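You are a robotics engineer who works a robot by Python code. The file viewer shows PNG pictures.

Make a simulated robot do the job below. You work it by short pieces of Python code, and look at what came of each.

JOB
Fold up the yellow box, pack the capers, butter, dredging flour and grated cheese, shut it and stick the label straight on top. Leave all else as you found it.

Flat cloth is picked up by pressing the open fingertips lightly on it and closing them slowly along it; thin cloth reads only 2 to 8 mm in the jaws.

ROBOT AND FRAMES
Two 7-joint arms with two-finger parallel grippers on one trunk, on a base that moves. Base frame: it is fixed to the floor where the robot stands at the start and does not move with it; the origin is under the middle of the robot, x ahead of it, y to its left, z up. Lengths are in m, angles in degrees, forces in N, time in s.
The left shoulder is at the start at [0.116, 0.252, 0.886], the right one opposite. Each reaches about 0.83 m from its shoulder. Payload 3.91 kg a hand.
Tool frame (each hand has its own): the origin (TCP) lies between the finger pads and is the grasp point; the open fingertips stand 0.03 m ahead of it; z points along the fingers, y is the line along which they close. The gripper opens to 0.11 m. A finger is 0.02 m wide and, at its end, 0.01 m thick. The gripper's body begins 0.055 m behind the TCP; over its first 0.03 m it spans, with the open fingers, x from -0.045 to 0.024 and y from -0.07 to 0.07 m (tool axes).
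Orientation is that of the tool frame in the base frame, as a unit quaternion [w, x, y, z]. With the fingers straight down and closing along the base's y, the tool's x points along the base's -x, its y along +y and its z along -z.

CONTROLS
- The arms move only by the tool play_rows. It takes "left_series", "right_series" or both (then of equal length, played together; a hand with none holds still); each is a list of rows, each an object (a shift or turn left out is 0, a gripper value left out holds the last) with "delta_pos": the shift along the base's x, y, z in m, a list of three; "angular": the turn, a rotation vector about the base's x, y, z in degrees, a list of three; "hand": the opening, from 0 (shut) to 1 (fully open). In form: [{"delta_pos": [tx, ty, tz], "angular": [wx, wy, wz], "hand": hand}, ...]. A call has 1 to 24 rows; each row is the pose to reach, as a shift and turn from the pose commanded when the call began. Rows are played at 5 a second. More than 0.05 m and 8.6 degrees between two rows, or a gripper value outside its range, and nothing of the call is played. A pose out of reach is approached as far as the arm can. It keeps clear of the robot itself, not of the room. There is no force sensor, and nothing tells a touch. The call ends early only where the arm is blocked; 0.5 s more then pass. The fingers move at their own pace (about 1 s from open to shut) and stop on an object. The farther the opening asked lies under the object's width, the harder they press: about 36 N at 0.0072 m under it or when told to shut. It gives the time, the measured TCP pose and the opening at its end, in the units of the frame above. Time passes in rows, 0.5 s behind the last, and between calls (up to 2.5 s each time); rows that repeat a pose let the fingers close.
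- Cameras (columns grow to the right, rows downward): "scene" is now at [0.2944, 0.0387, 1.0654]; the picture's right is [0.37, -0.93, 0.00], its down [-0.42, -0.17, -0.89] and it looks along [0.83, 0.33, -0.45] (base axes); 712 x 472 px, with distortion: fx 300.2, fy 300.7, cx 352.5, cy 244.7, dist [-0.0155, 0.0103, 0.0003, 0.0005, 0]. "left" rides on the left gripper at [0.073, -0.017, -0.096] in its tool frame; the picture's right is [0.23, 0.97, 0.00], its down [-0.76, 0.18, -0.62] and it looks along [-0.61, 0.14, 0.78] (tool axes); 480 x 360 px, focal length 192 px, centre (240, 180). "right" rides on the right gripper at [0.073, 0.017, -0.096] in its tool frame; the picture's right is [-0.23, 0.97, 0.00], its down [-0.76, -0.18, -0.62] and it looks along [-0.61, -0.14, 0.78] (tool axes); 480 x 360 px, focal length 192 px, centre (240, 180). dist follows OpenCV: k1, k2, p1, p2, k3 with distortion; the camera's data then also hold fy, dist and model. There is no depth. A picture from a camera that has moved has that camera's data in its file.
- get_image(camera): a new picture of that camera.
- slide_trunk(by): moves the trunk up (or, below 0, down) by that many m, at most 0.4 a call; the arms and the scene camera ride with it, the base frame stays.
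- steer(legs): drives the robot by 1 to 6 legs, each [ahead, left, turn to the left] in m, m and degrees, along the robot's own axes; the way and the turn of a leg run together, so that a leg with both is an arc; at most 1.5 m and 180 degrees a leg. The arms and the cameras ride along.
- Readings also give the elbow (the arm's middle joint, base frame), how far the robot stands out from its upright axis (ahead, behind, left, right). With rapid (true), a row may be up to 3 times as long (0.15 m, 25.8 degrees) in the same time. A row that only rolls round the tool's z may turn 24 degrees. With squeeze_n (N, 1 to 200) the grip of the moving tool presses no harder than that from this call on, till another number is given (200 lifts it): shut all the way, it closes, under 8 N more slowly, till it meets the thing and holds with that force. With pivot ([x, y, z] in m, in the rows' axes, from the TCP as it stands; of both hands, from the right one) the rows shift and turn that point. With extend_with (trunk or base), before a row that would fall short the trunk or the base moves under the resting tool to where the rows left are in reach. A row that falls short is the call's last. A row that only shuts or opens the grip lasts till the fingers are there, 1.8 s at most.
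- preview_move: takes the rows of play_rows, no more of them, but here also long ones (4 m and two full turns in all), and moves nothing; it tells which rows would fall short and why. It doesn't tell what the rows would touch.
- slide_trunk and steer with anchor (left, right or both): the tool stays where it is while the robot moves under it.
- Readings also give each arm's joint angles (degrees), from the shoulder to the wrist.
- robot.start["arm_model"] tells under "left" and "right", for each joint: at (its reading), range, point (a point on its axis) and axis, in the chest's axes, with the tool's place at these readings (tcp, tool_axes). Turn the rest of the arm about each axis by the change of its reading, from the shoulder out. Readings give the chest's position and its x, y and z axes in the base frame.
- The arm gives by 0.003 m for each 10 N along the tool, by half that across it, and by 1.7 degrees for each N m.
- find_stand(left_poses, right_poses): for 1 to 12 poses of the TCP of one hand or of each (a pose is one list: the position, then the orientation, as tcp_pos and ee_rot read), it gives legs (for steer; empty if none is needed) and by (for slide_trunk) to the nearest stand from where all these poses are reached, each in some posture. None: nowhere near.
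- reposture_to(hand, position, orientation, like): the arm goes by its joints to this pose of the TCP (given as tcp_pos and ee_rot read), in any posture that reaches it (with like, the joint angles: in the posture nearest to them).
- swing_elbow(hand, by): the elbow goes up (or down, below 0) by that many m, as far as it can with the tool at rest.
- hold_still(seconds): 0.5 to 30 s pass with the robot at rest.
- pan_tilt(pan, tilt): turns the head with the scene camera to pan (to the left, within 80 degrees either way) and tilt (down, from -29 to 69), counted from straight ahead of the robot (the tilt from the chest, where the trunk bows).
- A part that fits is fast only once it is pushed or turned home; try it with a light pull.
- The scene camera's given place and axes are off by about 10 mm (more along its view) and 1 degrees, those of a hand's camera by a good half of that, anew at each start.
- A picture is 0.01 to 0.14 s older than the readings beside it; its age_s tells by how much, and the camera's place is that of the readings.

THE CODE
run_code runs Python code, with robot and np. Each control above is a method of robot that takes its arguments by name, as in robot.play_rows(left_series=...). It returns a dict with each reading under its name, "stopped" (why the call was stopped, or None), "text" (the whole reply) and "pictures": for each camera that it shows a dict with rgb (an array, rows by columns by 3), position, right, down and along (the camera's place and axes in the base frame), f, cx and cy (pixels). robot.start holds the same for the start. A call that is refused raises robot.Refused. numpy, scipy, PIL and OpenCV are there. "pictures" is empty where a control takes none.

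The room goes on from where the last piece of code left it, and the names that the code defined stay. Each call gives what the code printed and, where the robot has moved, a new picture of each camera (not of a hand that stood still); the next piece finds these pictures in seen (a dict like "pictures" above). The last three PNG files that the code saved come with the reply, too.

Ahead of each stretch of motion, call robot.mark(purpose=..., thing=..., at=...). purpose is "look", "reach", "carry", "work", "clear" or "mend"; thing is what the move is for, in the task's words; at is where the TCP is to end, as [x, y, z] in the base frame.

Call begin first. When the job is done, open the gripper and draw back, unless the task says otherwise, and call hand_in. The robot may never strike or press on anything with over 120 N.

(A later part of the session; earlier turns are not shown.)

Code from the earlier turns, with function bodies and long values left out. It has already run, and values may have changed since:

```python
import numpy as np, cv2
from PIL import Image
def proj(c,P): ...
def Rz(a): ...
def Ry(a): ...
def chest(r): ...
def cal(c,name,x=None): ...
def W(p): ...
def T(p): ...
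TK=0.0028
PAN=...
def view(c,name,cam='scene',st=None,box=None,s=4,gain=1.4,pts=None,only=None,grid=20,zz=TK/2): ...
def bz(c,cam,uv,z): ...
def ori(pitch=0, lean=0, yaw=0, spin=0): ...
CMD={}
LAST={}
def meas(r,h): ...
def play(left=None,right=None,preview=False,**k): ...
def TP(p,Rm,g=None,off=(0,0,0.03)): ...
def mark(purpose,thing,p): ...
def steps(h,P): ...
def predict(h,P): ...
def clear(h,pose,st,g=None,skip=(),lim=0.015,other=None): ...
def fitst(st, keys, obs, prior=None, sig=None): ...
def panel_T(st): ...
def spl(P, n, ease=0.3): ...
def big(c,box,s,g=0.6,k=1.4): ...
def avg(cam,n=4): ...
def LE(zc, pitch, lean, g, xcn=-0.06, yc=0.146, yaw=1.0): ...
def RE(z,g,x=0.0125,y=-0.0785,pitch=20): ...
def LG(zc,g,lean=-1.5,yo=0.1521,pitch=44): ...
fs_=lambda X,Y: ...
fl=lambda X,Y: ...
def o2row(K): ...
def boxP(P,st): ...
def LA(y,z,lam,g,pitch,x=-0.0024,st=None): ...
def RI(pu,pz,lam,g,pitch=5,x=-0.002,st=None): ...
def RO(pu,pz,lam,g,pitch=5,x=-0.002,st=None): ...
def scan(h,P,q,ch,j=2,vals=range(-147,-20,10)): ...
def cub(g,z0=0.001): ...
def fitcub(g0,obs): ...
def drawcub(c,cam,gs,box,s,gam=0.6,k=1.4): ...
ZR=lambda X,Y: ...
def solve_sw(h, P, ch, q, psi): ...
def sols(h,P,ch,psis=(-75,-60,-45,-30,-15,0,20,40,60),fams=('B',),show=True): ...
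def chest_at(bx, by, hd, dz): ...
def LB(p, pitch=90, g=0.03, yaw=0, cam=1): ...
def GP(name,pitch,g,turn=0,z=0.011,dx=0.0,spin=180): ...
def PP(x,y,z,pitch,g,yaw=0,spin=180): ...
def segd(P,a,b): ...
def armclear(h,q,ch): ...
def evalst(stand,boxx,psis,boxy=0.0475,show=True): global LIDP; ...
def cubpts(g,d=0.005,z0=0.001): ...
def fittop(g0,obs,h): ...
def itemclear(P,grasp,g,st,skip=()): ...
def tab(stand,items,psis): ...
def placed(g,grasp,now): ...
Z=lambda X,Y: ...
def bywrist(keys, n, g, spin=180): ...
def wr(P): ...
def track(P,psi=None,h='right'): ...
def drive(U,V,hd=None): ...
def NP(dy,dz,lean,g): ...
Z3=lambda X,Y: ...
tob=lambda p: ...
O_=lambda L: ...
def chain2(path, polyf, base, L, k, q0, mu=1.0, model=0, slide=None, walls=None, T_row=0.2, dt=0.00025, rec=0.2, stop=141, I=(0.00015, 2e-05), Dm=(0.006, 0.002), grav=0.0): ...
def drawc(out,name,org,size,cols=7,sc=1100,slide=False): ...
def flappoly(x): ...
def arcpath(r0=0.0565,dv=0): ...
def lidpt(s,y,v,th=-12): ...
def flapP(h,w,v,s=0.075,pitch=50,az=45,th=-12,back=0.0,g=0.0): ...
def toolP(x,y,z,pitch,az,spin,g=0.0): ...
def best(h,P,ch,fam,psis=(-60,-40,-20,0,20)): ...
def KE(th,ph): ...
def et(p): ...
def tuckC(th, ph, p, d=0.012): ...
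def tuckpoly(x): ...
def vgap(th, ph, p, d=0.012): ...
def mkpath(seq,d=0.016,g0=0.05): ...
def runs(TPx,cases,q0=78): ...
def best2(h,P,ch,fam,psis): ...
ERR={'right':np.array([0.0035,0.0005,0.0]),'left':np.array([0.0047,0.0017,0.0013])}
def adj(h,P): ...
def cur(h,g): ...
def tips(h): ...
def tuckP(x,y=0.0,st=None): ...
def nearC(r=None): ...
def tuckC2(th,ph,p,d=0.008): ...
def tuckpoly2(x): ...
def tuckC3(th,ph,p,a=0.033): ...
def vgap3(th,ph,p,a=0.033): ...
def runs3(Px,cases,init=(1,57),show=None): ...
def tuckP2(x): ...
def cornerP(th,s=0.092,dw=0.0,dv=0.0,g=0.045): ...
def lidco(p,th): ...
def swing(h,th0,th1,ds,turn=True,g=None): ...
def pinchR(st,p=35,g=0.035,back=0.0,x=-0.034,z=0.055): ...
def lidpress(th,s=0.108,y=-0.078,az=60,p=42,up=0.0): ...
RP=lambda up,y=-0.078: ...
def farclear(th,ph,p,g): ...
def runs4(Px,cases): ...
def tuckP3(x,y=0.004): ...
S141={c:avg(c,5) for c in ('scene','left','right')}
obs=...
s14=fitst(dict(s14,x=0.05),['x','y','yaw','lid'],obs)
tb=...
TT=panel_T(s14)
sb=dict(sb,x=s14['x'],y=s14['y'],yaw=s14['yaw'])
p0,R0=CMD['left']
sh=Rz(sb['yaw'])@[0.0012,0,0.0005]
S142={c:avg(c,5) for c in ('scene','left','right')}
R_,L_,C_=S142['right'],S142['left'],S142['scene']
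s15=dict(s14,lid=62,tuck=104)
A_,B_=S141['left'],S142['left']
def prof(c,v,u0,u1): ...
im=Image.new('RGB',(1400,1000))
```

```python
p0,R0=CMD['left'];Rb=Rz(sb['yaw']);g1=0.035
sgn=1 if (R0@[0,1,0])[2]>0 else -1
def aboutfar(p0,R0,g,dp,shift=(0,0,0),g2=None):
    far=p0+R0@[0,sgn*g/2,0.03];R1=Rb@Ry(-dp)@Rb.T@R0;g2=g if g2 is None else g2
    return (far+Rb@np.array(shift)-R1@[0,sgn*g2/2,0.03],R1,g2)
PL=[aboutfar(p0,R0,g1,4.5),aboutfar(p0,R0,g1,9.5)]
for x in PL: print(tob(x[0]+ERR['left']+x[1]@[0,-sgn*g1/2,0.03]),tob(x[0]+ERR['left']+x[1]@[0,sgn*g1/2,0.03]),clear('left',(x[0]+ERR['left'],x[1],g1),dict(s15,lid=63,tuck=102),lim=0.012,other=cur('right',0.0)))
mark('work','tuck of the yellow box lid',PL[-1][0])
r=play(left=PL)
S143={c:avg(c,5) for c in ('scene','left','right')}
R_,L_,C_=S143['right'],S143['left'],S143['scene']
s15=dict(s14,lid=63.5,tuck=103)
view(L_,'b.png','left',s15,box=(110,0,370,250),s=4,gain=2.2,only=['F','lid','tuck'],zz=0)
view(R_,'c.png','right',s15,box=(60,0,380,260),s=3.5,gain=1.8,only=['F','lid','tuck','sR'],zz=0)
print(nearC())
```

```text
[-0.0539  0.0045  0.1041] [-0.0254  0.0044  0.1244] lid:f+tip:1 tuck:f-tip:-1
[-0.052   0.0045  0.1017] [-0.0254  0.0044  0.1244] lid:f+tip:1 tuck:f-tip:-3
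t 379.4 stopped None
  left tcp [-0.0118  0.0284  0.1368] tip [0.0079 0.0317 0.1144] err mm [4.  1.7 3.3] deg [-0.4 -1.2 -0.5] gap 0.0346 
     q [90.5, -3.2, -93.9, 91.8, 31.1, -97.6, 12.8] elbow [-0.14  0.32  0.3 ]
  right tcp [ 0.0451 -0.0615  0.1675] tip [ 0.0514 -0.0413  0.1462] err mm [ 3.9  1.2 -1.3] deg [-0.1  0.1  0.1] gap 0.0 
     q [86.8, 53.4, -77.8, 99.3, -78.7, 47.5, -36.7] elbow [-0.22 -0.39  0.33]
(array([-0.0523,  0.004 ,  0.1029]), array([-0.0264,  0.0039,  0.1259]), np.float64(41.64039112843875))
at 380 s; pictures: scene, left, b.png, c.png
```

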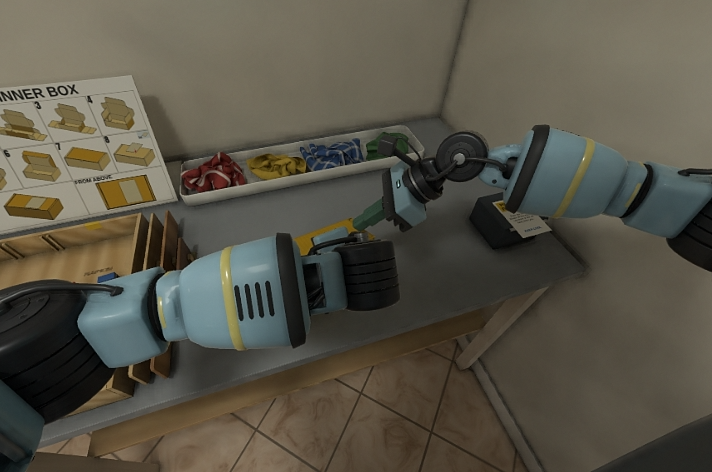

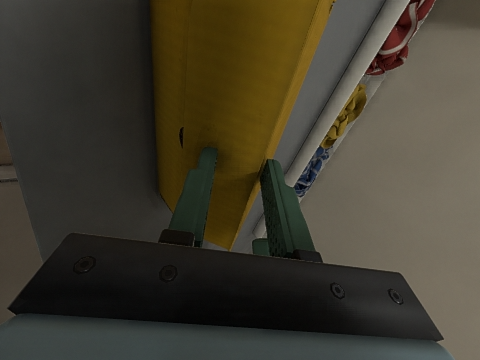

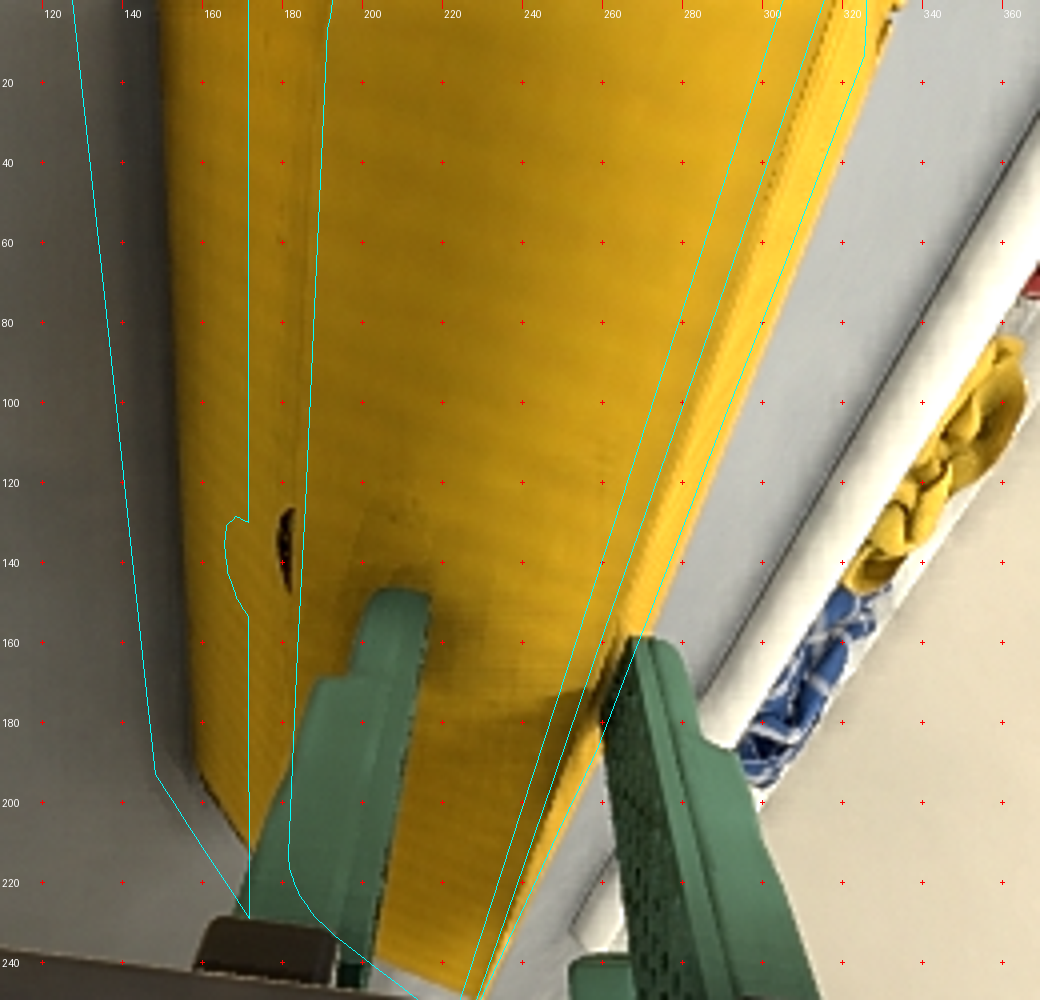

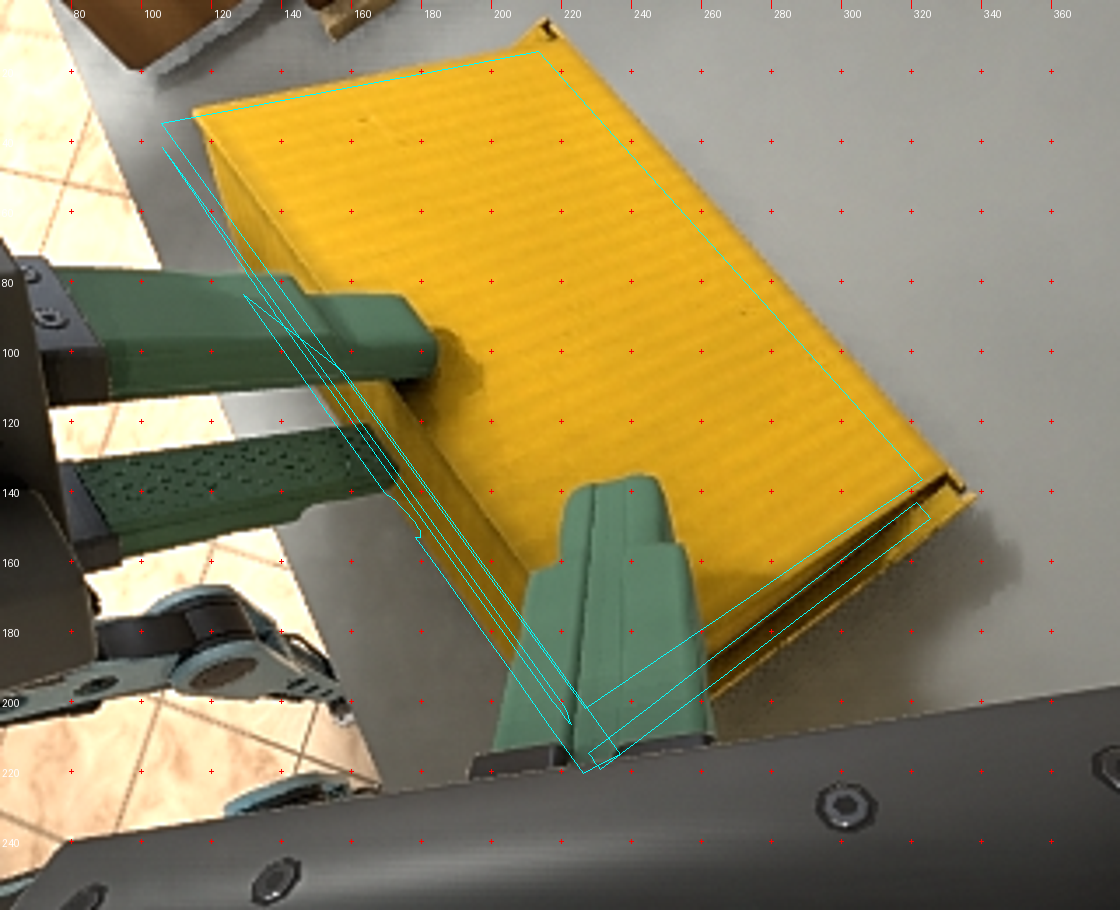

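```python
obs=[(R_,'right','B',(0.1335,-0.1124),(332,137.7)),(R_,'right','B',(0.1335,0.1124),(215.5,8)),(R_,'right','lid',(0.264,0.104),(114.5,31.3)),(L_,'left','F',(-0.1223,0),(180.3,136.3)),(L_,'left','base',(-0.0675,-0.115,0),(158.5,192))]
s15=fitst(dict(s14,x=0.056),['x','y','yaw','lid'],obs);sb=dict(sb,x=s15['x'],y=s15['y'],yaw=s15['yaw'])
for tk in (88,91,94,97):
    TT=panel_T(dict(s15,tuck=tk));f=lambda x,y,z:TT['tuck'][0]@[x,y,z]+TT['tuck'][1]
    print(tk,'L',proj(cal(L_,'left'),W(np.array([f(0.322,y,0) for y in (0.07,0.04,0.005)]))).round(1).tolist(),'tip outer',tob(f(0.322,0,0)))
s15['tuck']=92
print(nearC(),'back outer top',tob(TT['B'][0]@[0.1335,0,0]+TT['B'][1]))
ch=chest(LAST['r']);Lo=cur('left',0.035)
def stopP(x,y=-0.04,z=0.045,p=6,ln=-10,g=0.085): return boxP(TP([x,y,z],ori(p,ln,0,180),g),sb)
for p,ln in ((6,-10),(10,-15),(0,-8)):
    P=stopP(0.083,p=p,ln=ln);print(p,ln,clear('right',P,s15,lim=0.03,other=Lo),'\n    ',best2('right',P,ch,('A',),(-20,0,15)))
```

```text
{'x': 0.0568, 'y': 0.0361, 'yaw': 11.0, 'lid': 63.8} [3.6, -0.1, 0.5, -0.7, -0.9, 0.3, -2.0, -1.0, -1.1, -1.3]
88 L [[188.1, 39.3], [185.7, 97.4], [183.8, 145.8]] tip outer [-0.0773  0.      0.0807]
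91 L [[190.9, 39.3], [188.2, 96.3], [185.9, 144.1]] tip outer [-0.0747 -0.      0.0791]
94 L [[193.9, 39.5], [190.7, 95.3], [188.1, 142.5]] tip outer [-0.0721 -0.      0.0777]
97 L [[197.0, 39.7], [193.4, 94.5], [190.4, 141.0]] tip outer [-0.0693  0.      0.0764]
(array([-0.0618,  0.0052,  0.1029]), array([-0.0359,  0.0049,  0.1259]), np.float64(41.64039112843875)) back outer top [ 0.0721 -0.      0.0687]
6 -10 B:f+:-3 lid:f+:-3 eBR:f+:10 oR:f+:12 sR:f+:5 iR:f+:5 dR:f+:1 
     -20A [87, 14, -72, 52, -108, 77, 26] m37 el[-0.13, -0.19, 0.29]
      0A [96, 15, -93, 52, -90, 68, 27] m38 el[-0.12, -0.2, 0.33]
      15A [102, 14, -108, 52, -76, 61, 26] m37 el[-0.11, -0.19, 0.36]
10 -15 base:f+tip:28 B:f+:-7 lid:f+:-6 eBR:f+:7 oR:f+:9 sR:f+:1 iR:f+:0 dR:f+:-2 table:f+tip:30 
     -20A [85, 18, -71, 58, -106, 71, 27] m41 el[-0.14, -0.22, 0.28]
      0A [95, 20, -92, 58, -89, 61, 28] m43 el[-0.13, -0.22, 0.33]
      15A [102, 18, -108, 58, -75, 54, 27] m39 el[-0.12, -0.22, 0.36]
0 -8 B:f+:0 lid:f+:1 eBR:f+:12 oR:f+:14 sR:f+:9 iR:f+:8 dR:f+:4 
     -20A [90, 7, -73, 39, -106, 81, 19] m30 el[-0.12, -0.15, 0.31]
      0A [96, 8, -93, 39, -87, 75, 20] m31 el[-0.12, -0.16, 0.33]
      15A [101, 7, -107, 39, -73, 70, 19] m30 el[-0.11, -0.15, 0.35]
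at 380 s; pictures: none, as the robot has not moved
```

```python
s15=dict(s15,tuck=88)
def stopP(x,y=-0.04,z=0.05,p=8,ln=-12,g=0.085):
    Rm=ori(p,ln,0,180);Rm=Rz(-np.degrees(np.arctan2(Rm[1,0],Rm[0,0])))@Rm
    return boxP(TP([x,y,z],Rm,g),sb)
ERR['right']=np.array([0.004,0.0008,-0.0013])
Rn=cur('right',0.0)
PR=spl([Rn,boxP(TP([0.035,-0.078,0.146],ori(35,-3,42,180),0.01),sb),boxP(TP([0.078,-0.06,0.122],ori(19,-9,16,180),0.06),sb),stopP(0.096,z=0.085,p=9),stopP(0.095)],13,0.3)
for x in PR: print(tob(x[0]+x[1][:,2]*.03),round(x[2],3),clear('right',x,s15,lim=0.015,other=Lo))
print(steps('right',adj('right',PR)));predict('right',PR)
print('contact',[(x,clear('right',stopP(x),s15,lim=0.006)) for x in (0.087,0.085)],'pushed',clear('right',stopP(0.077),s15,lim=-1,other=Lo))
pv=play(right=adj('right',PR),preview=True)
```

```text
[-0.0058 -0.077   0.1471] 0.001 
[ 0.0094 -0.0781  0.1472] 0.003 OTHER:rail:35
[ 0.0244 -0.0785  0.1467] 0.006 OTHER:rail:36
[ 0.0379 -0.0777  0.1457] 0.011 OTHER:rail:39
[ 0.0499 -0.0752  0.1426] 0.021 OTHER:rail:39
[ 0.0607 -0.071   0.1368] 0.034 OTHER:rail:35
[ 0.0703 -0.0655  0.1293] 0.049 OTHER:house:38
[ 0.0789 -0.0593  0.121 ] 0.061 
[ 0.0883 -0.0497  0.1085] 0.074 
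[ 0.0951 -0.0414  0.0929] 0.083 
[ 0.0958 -0.04    0.0782] 0.085 
[ 0.0955 -0.04    0.0636] 0.085 B:f+:12 lid:f+:12
[ 0.095 -0.04   0.05 ] 0.085 B:f+:10 lid:f+:10 dR:f+:12
(np.float64(0.019), np.float64(7.9))
right err 0.0 margin [ 72.  37.  60.  46.  65.  45. 143.] step 9.0 end [ 94.  14. -87.  49. -92.  68.  23.] elbow end [-0.12 -0.19  0.32] y range -0.39 -0.19
contact [(0.087, 'B:f+:2 lid:f+:2 dR:f+:5'), (0.085, 'B:f+:-0 lid:f+:0 dR:f+:3')] pushed 
every row is in reach
at 380 s; pictures: scene
```

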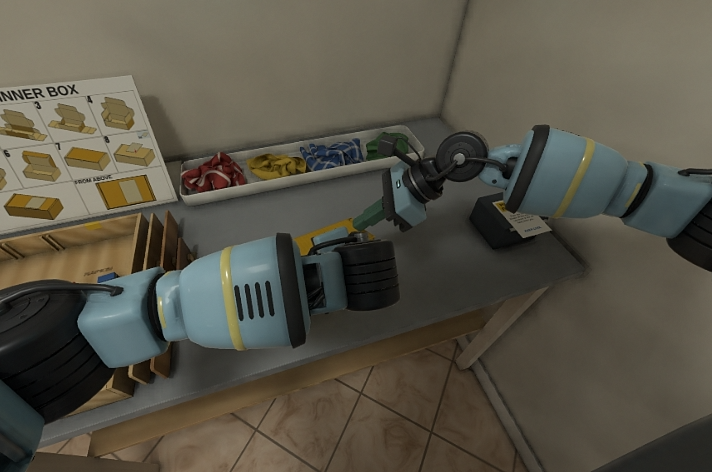

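```python
mark('reach','back wall of the yellow box',PR[-1][0])
r=play(right=adj('right',PR))
S144={c:avg(c,5) for c in ('scene','left','right')}
R_,L_,C_=S144['right'],S144['left'],S144['scene']
view(L_,'b.png','left',s15,box=(110,0,370,250),s=4,gain=2.2,only=['F','lid','tuck'],zz=0)
view(R_,'c.png','right',s15,box=(60,60,420,260),s=3.3,gain=2.0,only=['B','lid'],zz=0)
print(nearC());p_,Rm=meas(r,'right');print([tob(p_+Rm@[0,s*0.0475,0.03]) for s in (1,-1)])
```

```text
t 382.7 stopped None
  left tcp [-0.0111  0.0283  0.1366] tip [0.0085 0.0317 0.1141] err mm [4.7 1.6 3.1] deg [-0.3 -1.  -0.4] gap 0.0346 
     q [90.5, -3.3, -93.9, 91.6, 31.2, -97.5, 12.7] elbow [-0.14  0.32  0.3 ]
  right tcp [0.1561 0.0089 0.0804] tip [0.1589 0.0158 0.0513] err mm [5.1 1.5 0. ] deg [ 0.  -0.  -0.2] gap 0.085 
     q [93.7, 14.1, -86.4, 49.1, -93.0, 68.2, 22.9] elbow [-0.12 -0.19  0.32]
(array([-0.0612,  0.005 ,  0.1027]), array([-0.0353,  0.0048,  0.1255]), np.float64(41.40732678891088))
[array([ 0.0975, -0.0859,  0.0414]), array([0.095 , 0.007 , 0.0612])]
at 383 s; pictures: scene, right, b.png, c.png
```

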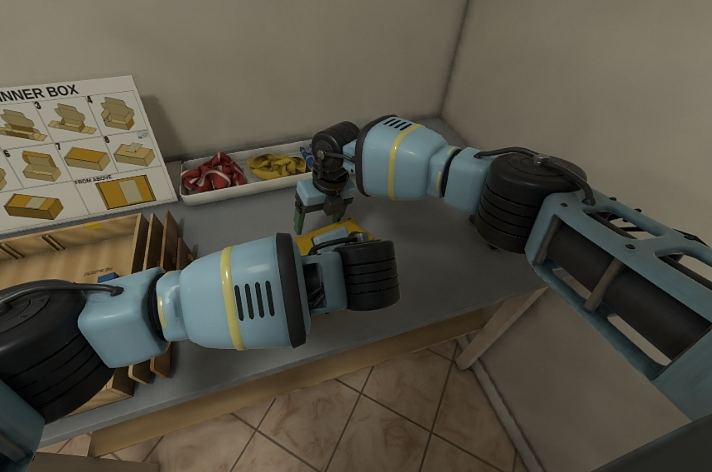

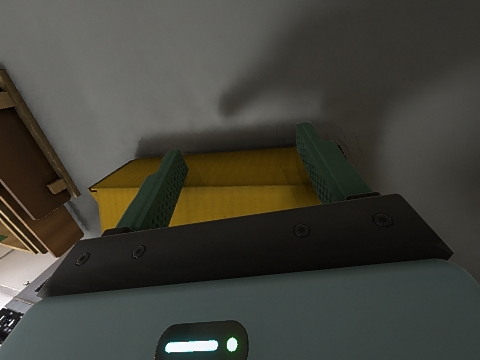

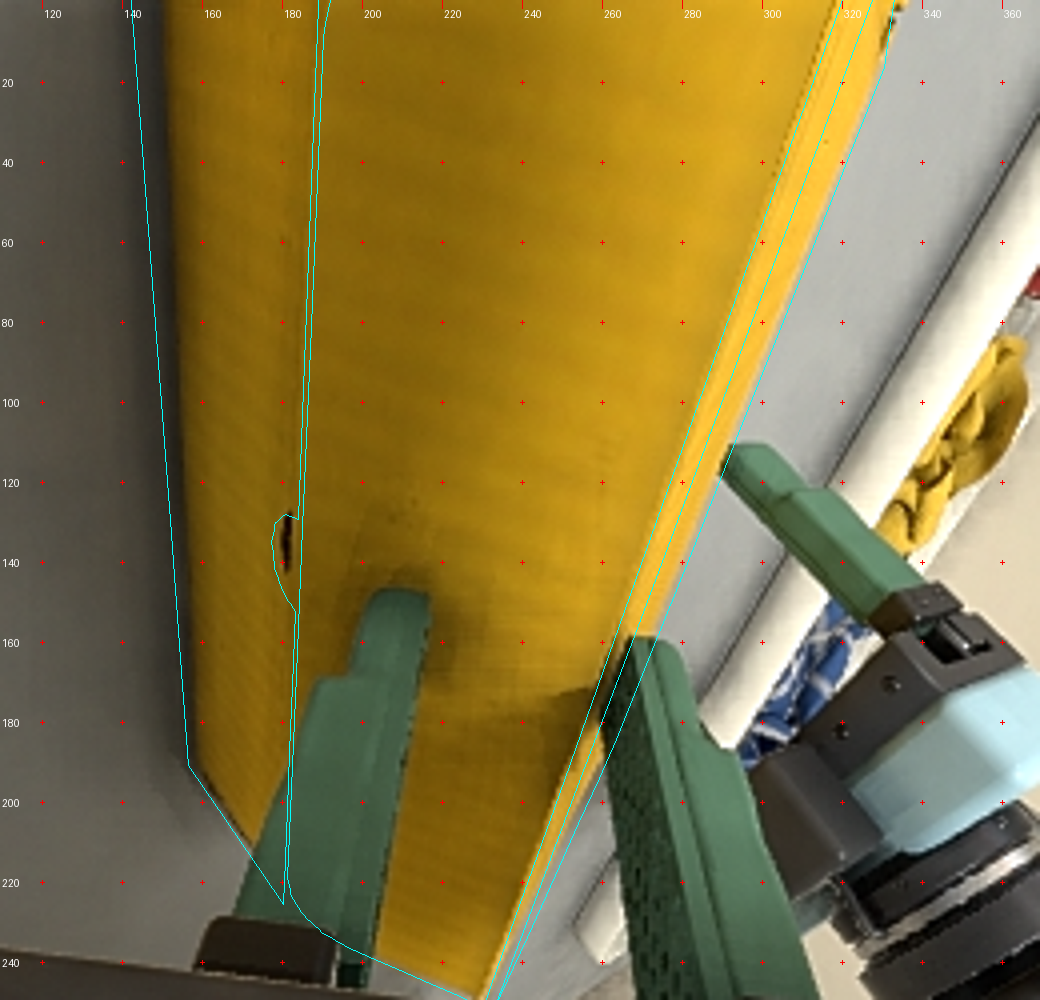

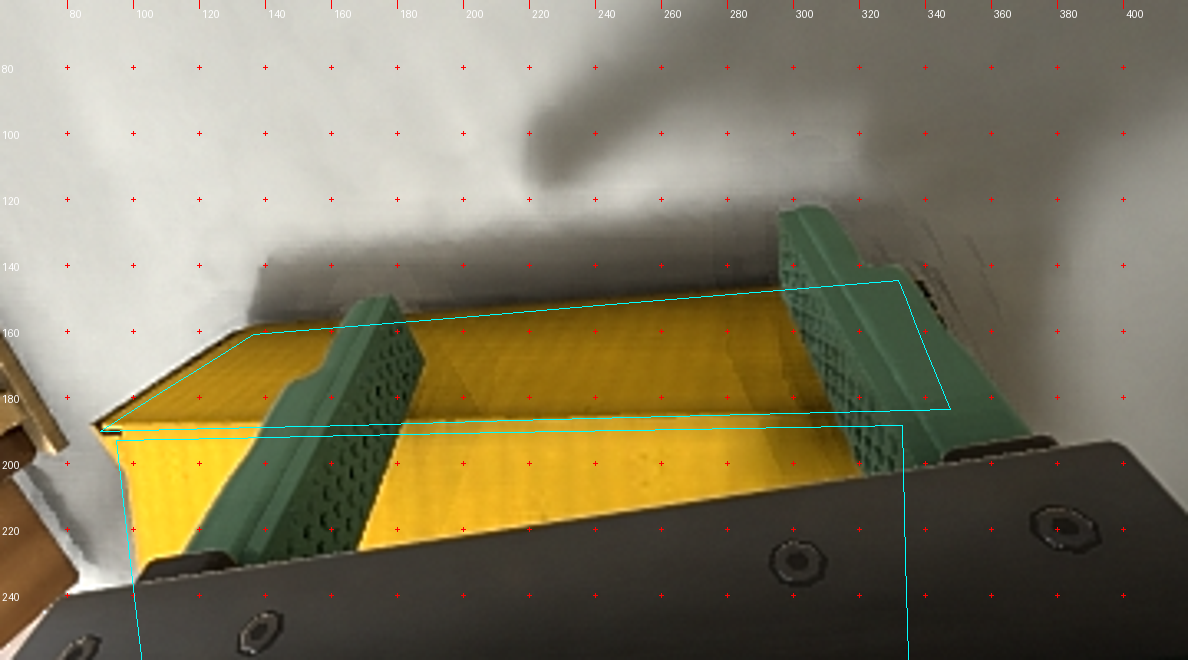

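```python
ERR['right']=np.array([0.0051,0.0015,0.0])
PR=[stopP(0.092,z=0.043),stopP(0.086,z=0.04),stopP(0.081,z=0.04),stopP(0.0775,z=0.04)]
print(clear('right',PR[-1],dict(s15,x=s15['x']-0.0093,y=s15['y']-0.0018),lim=0.02,other=cur('left',0.035)))
mark('work','tuck of the yellow box lid',PR[-1][0])
r=play(right=adj('right',PR))
S145={c:avg(c,5) for c in ('scene','left','right')}
R_,L_,C_=S145['right'],S145['left'],S145['scene']
s16=dict(s15,x=s15['x']-0.0093,y=s15['y']-0.0018,lid=64,tuck=104)
view(L_,'b.png','left',s16,box=(110,0,370,250),s=4,gain=2.2,only=['F','lid','tuck'],zz=0)
view(R_,'c.png','right',s16,box=(60,60,420,260),s=3.3,gain=2.0,only=['B','lid'],zz=0)
big(L_,(140,0,230,200),6,0.55,1.9).save('a.png')
```

```text
B:f+:0 lid:f+:1 eBR:f+:8 oR:f+:10 sR:f+:6 iR:f+:6 dR:f+:3
t 383.8 stopped None
  left tcp [-0.0112  0.0285  0.1374] tip [0.0083 0.0317 0.1148] err mm [4.5 1.8 3.9] deg [-0.5 -0.8 -0.6] gap 0.035 
     q [90.4, -3.3, -93.8, 91.7, 31.4, -97.6, 12.6] elbow [-0.14  0.32  0.3 ]
  right tcp [0.1393 0.0044 0.071 ] tip [0.1423 0.0113 0.042 ] err mm [6.6 1.1 1.9] deg [ 0.  -0.3 -0.7] gap 0.0849 
     q [92.6, 18.1, -87.4, 56.9, -94.7, 66.6, 27.5] elbow [-0.13 -0.22  0.32]
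at 384 s; pictures: scene, right, b.png, c.png, a.png
```

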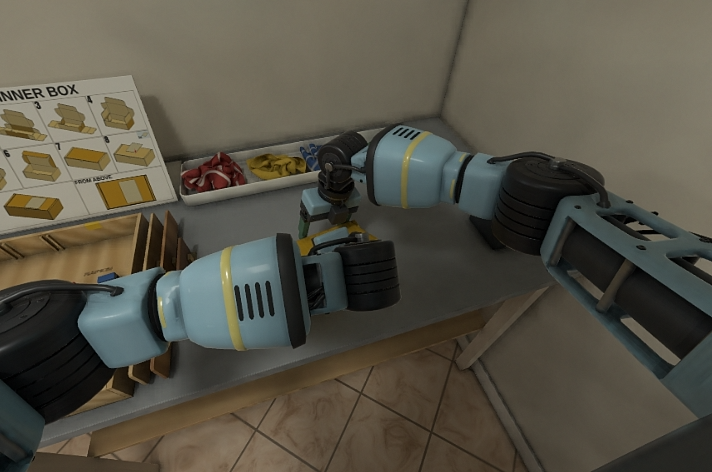

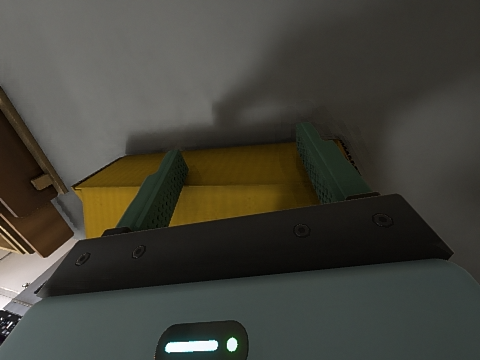

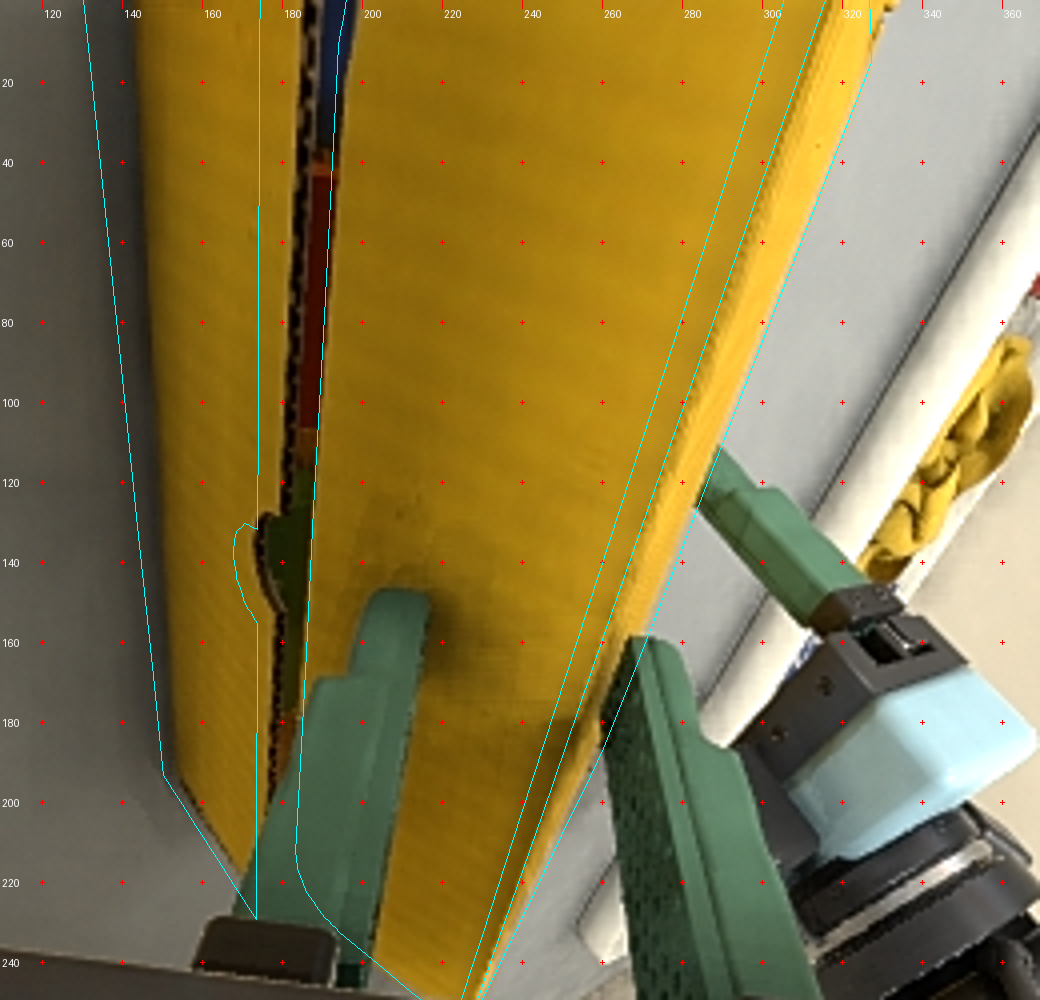

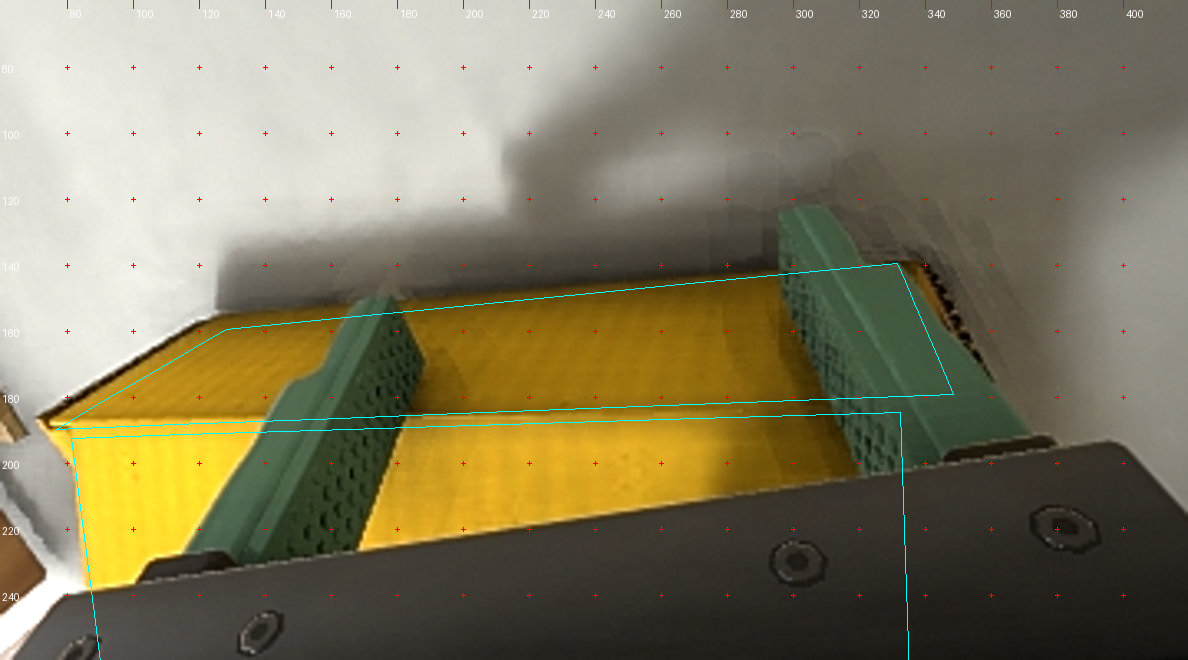

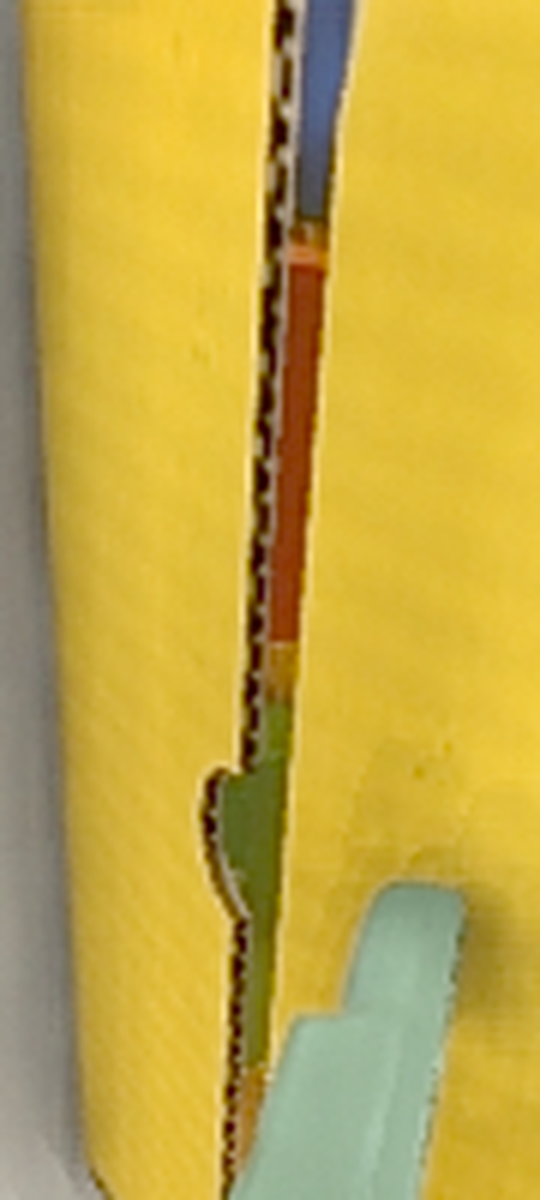

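```python
print({k:(v[0],v[1],v[2]) for k,v in PAN.items()})
print({k:v[3] for k,v in PAN.items() if k in ('base','F','B','lid','tuck','dL','dR','oL','oR')})
S146={k:avg(k,5) for k in ('scene','left','right')}
view(S146['scene'],'a.png','scene',None,(220,120,460,330),4,1.3)
view(S146['left'],'b.png','left',None,None,2.4,1.3)
view(S146['right'],'c.png','right',None,None,2.4,1.3)
print(nearC())
```

```text
{'base': (None, None, None), 'F': ('base', (-0.0675, 0), (0, 1, 0)), 'B': ('base', (0.0675, 0), (0, -1, 0)), 'lid': ('B', (0.1335, 0), (0, -1, 0)), 'tuck': ('lid', (0.264, 0), (0, -1, 0)), 'eFL': ('F', (0, 0.1124), (1, 0, 0)), 'eBL': ('B', (0, 0.1124), (1, 0, 0)), 'oL': ('base', (0, 0.115), (1, 0, 0)), 'sL': ('oL', (0, 0.18), (1, 0, 0)), 'iL': ('sL', (0, 0.1865), (1, 0, 0)), 'dL': ('lid', (0, 0.104), (1, 0, 0)), 'eFR': ('F', (0, -0.1124), (-1, 0, 0)), 'eBR': ('B', (0, -0.1124), (-1, 0, 0)), 'oR': ('base', (0, -0.115), (-1, 0, 0)), 'sR': ('oR', (0, -0.18), (-1, 0, 0)), 'iR': ('sR', (0, -0.1865), (-1, 0, 0)), 'dR': ('lid', (0, -0.104), (-1, 0, 0))}
{'base': [(-0.0675, -0.115), (0.0675, -0.115), (0.0675, 0.115), (-0.0675, 0.115)], 'F': [(-0.0675, -0.1124), (-0.0675, 0.1124), (-0.1328, 0.1124), (-0.1328, 0.0105), (np.float64(-0.1328), np.float64(0.0105)), (np.float64(-0.12755), np.float64(0.009093266739736606)), (np.float64(-0.1237067332602634), np.float64(0.0052499999999999995)), (np.float64(-0.1223), np.float64(0.0)), (np.float64(-0.1237067332602634), np.float64(-0.0052499999999999995)), (np.float64(-0.12755), np.float64(-0.009093266739736606)), (np.float64(-0.1328), np.float64(-0.0105)), (-0.1328, -0.1124)], 'B': [(0.0675, -0.1124), (0.1335, -0.1124), (0.1335, 0.1124), (0.0675, 0.1124)], 'lid': [(0.1335, -0.104), (0.264, -0.104), (0.264, 0.104), (0.1335, 0.104)], 'tuck':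 [(0.264, -0.1), (np.float64(0.304), np.float64(-0.1)), (np.float64(0.3108883017825716), np.float64(-0.09862983158520316)), (np.float64(0.31672792206135786), np.float64(-0.09472792206135786)), (np.float64(0.32062983158520314), np.float64(-0.08888830178257162)), (np.float64(0.322), np.float64(-0.082)), (np.float64(0.322), np.float64(0.082)), (np.float64(0.32062983158520314), np.float64(0.08888830178257162)), (np.float64(0.31672792206135786), np.float64(0.09472792206135786)), (np.float64(0.3108883017825716), np.float64(0.09862983158520316)), (np.float64(0.304), np.float64(0.1)), (0.264, 0.1)], 'oL': [(-0.068, 0.115), (0.068, 0.115), (0.068, 0.18), (-0.068, 0.18)], 'dL': [(0.135, 0.104), (0.139, 0.118), (0.15, 0.132), (0.17, 0.147), (0.195, 0.1605), (0.237, 0.1605), (0.258, 0.104)], 'oR': [(-0.068, -0.115), (0.068, -0.115), (0.068, -0.18), (-0.068, -0.18)], 'dR': [(0.135, -0.104), (0.139, -0.118), (0.15, -0.132), (0.17, -0.147), (0.195, -0.1605), (0.237, -0.1605), (0.258, -0.104)]}
(array([-0.0616,  0.0051,  0.1033]), array([-0.0353,  0.0048,  0.1264]), np.float64(41.25230082452048))
at 384 s; pictures: a.png, b.png, c.png
```

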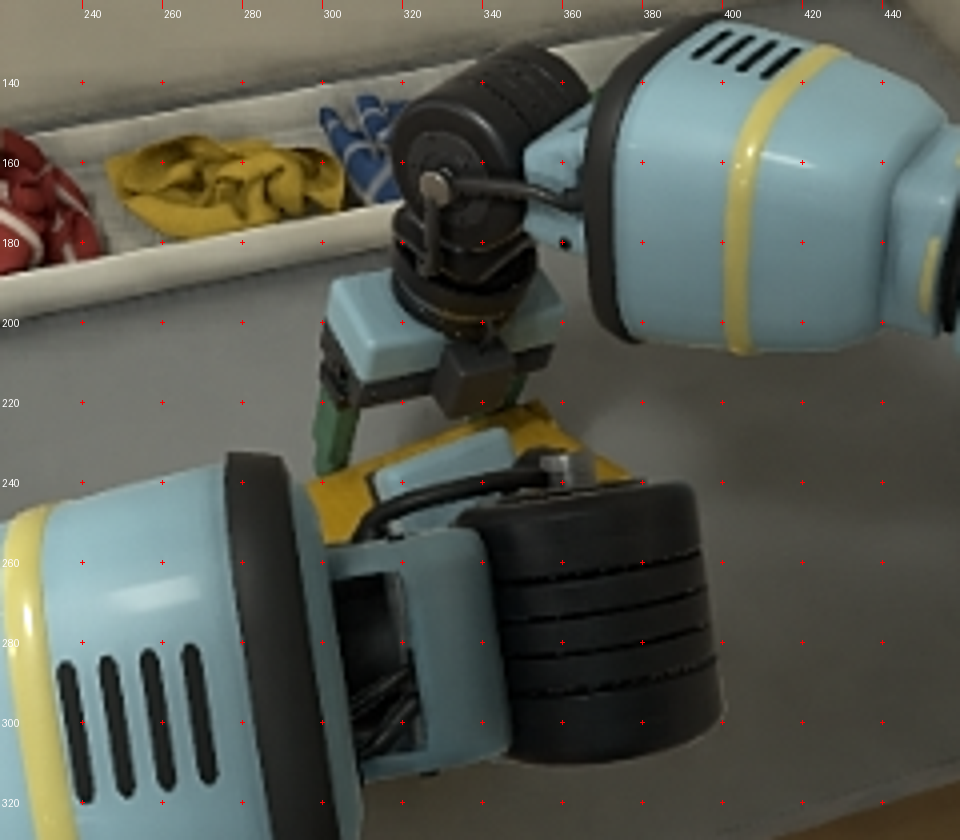

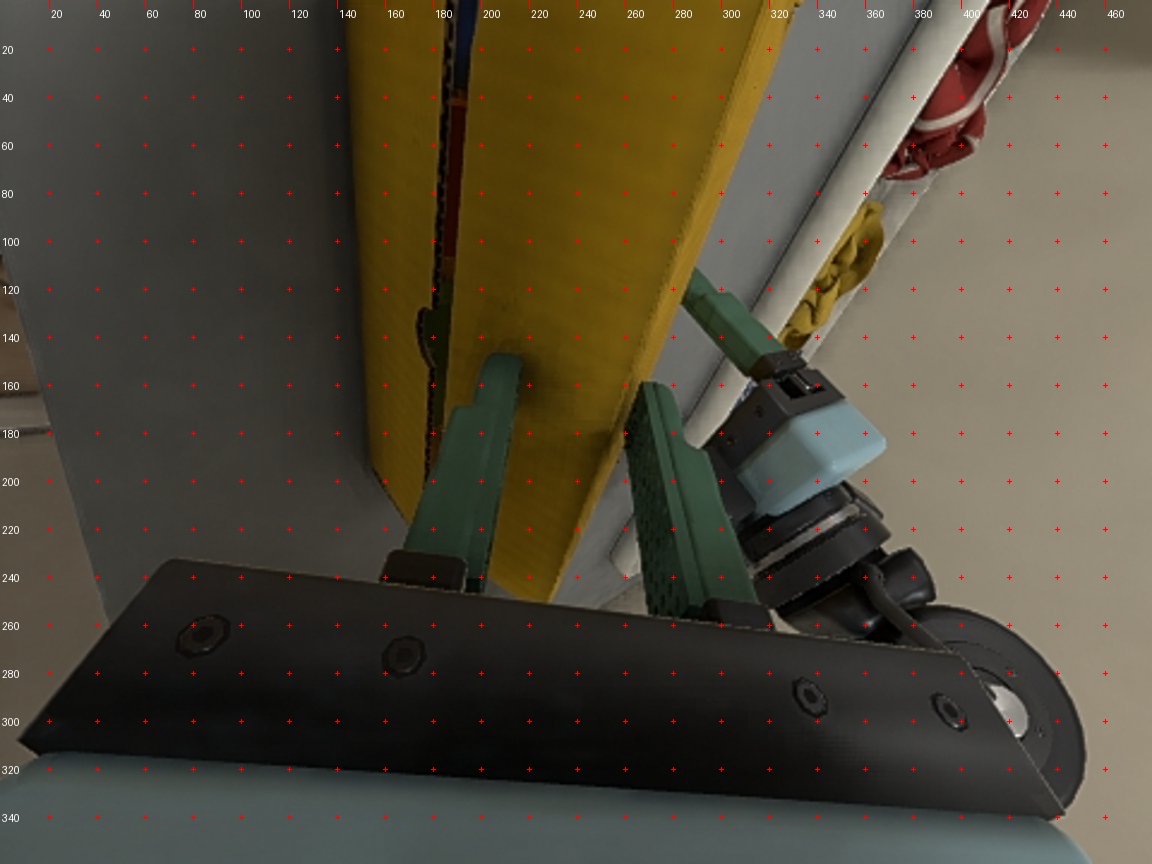

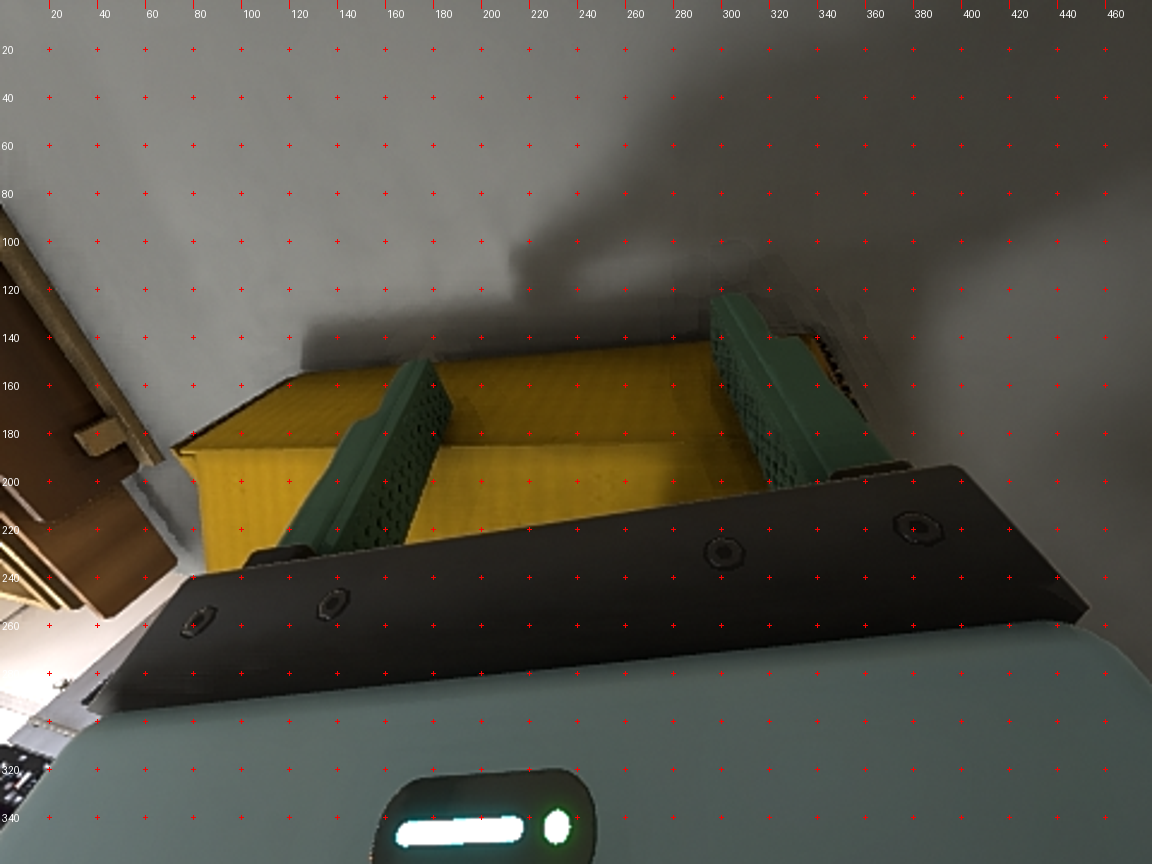

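```python
cl=S146['left'];cr=S146['right']
print('cam L',T(cal(cl,'left')['position']).round(4))
for uv in [(144,2),(148,80),(154,174)]: print('front bottom',bz(cl,'left',uv,0.001).round(4))
for uv in [(186.5,2),(184,60),(181,120),(178.5,170),(176.5,195)]: print('rim',bz(cl,'left',uv,0.0675).round(4))
for uv in [(127,155),(160,151.5),(200,148.5),(290,141.5)]: print('back bottom',bz(cr,'right',uv,0.001).round(4))
for uv in [(72,187),(130,186),(200,185),(290,184)]: print('back top',bz(cr,'right',uv,0.069).round(4))
st=dict(s16);st.update(x=0.0515,y=0.035,yaw=10,lid=62,tuck=103)
view(cl,'a.png','left',st,(120,0,340,260),4.2,1.6,only=('F','tuck','lid'))
view(cl,'b.png','left',None,(120,0,340,260),4.2,1.8)
view(cr,'c.png','right',st,(50,100,400,260),3.2,1.6,only=('B','lid'))
```

```text
cam L [-0.0985  0.0908  0.1905]
front bottom [-0.0269  0.0997  0.001 ]
front bottom [-0.0181  0.0476  0.001 ]
front bottom [ 0.0015 -0.0593  0.001 ]
rim [-0.0314  0.1052  0.0675]
rim [-0.0266  0.0788  0.0675]
rim [-0.02    0.0405  0.0675]
rim [-0.0121 -0.0055  0.0675]
rim [-0.0077 -0.036   0.0675]
back bottom [0.0997 0.1591 0.001 ]
back bottom [0.109  0.1113 0.001 ]
back bottom [0.1173 0.0614 0.001 ]
back bottom [ 0.1325 -0.0289  0.001 ]
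back top [0.0994 0.1618 0.069 ]
back top [0.1111 0.094  0.069 ]
back top [0.1218 0.0306 0.069 ]
back top [ 0.132 -0.031  0.069]
at 384 s; pictures: a.png, b.png, c.png
```

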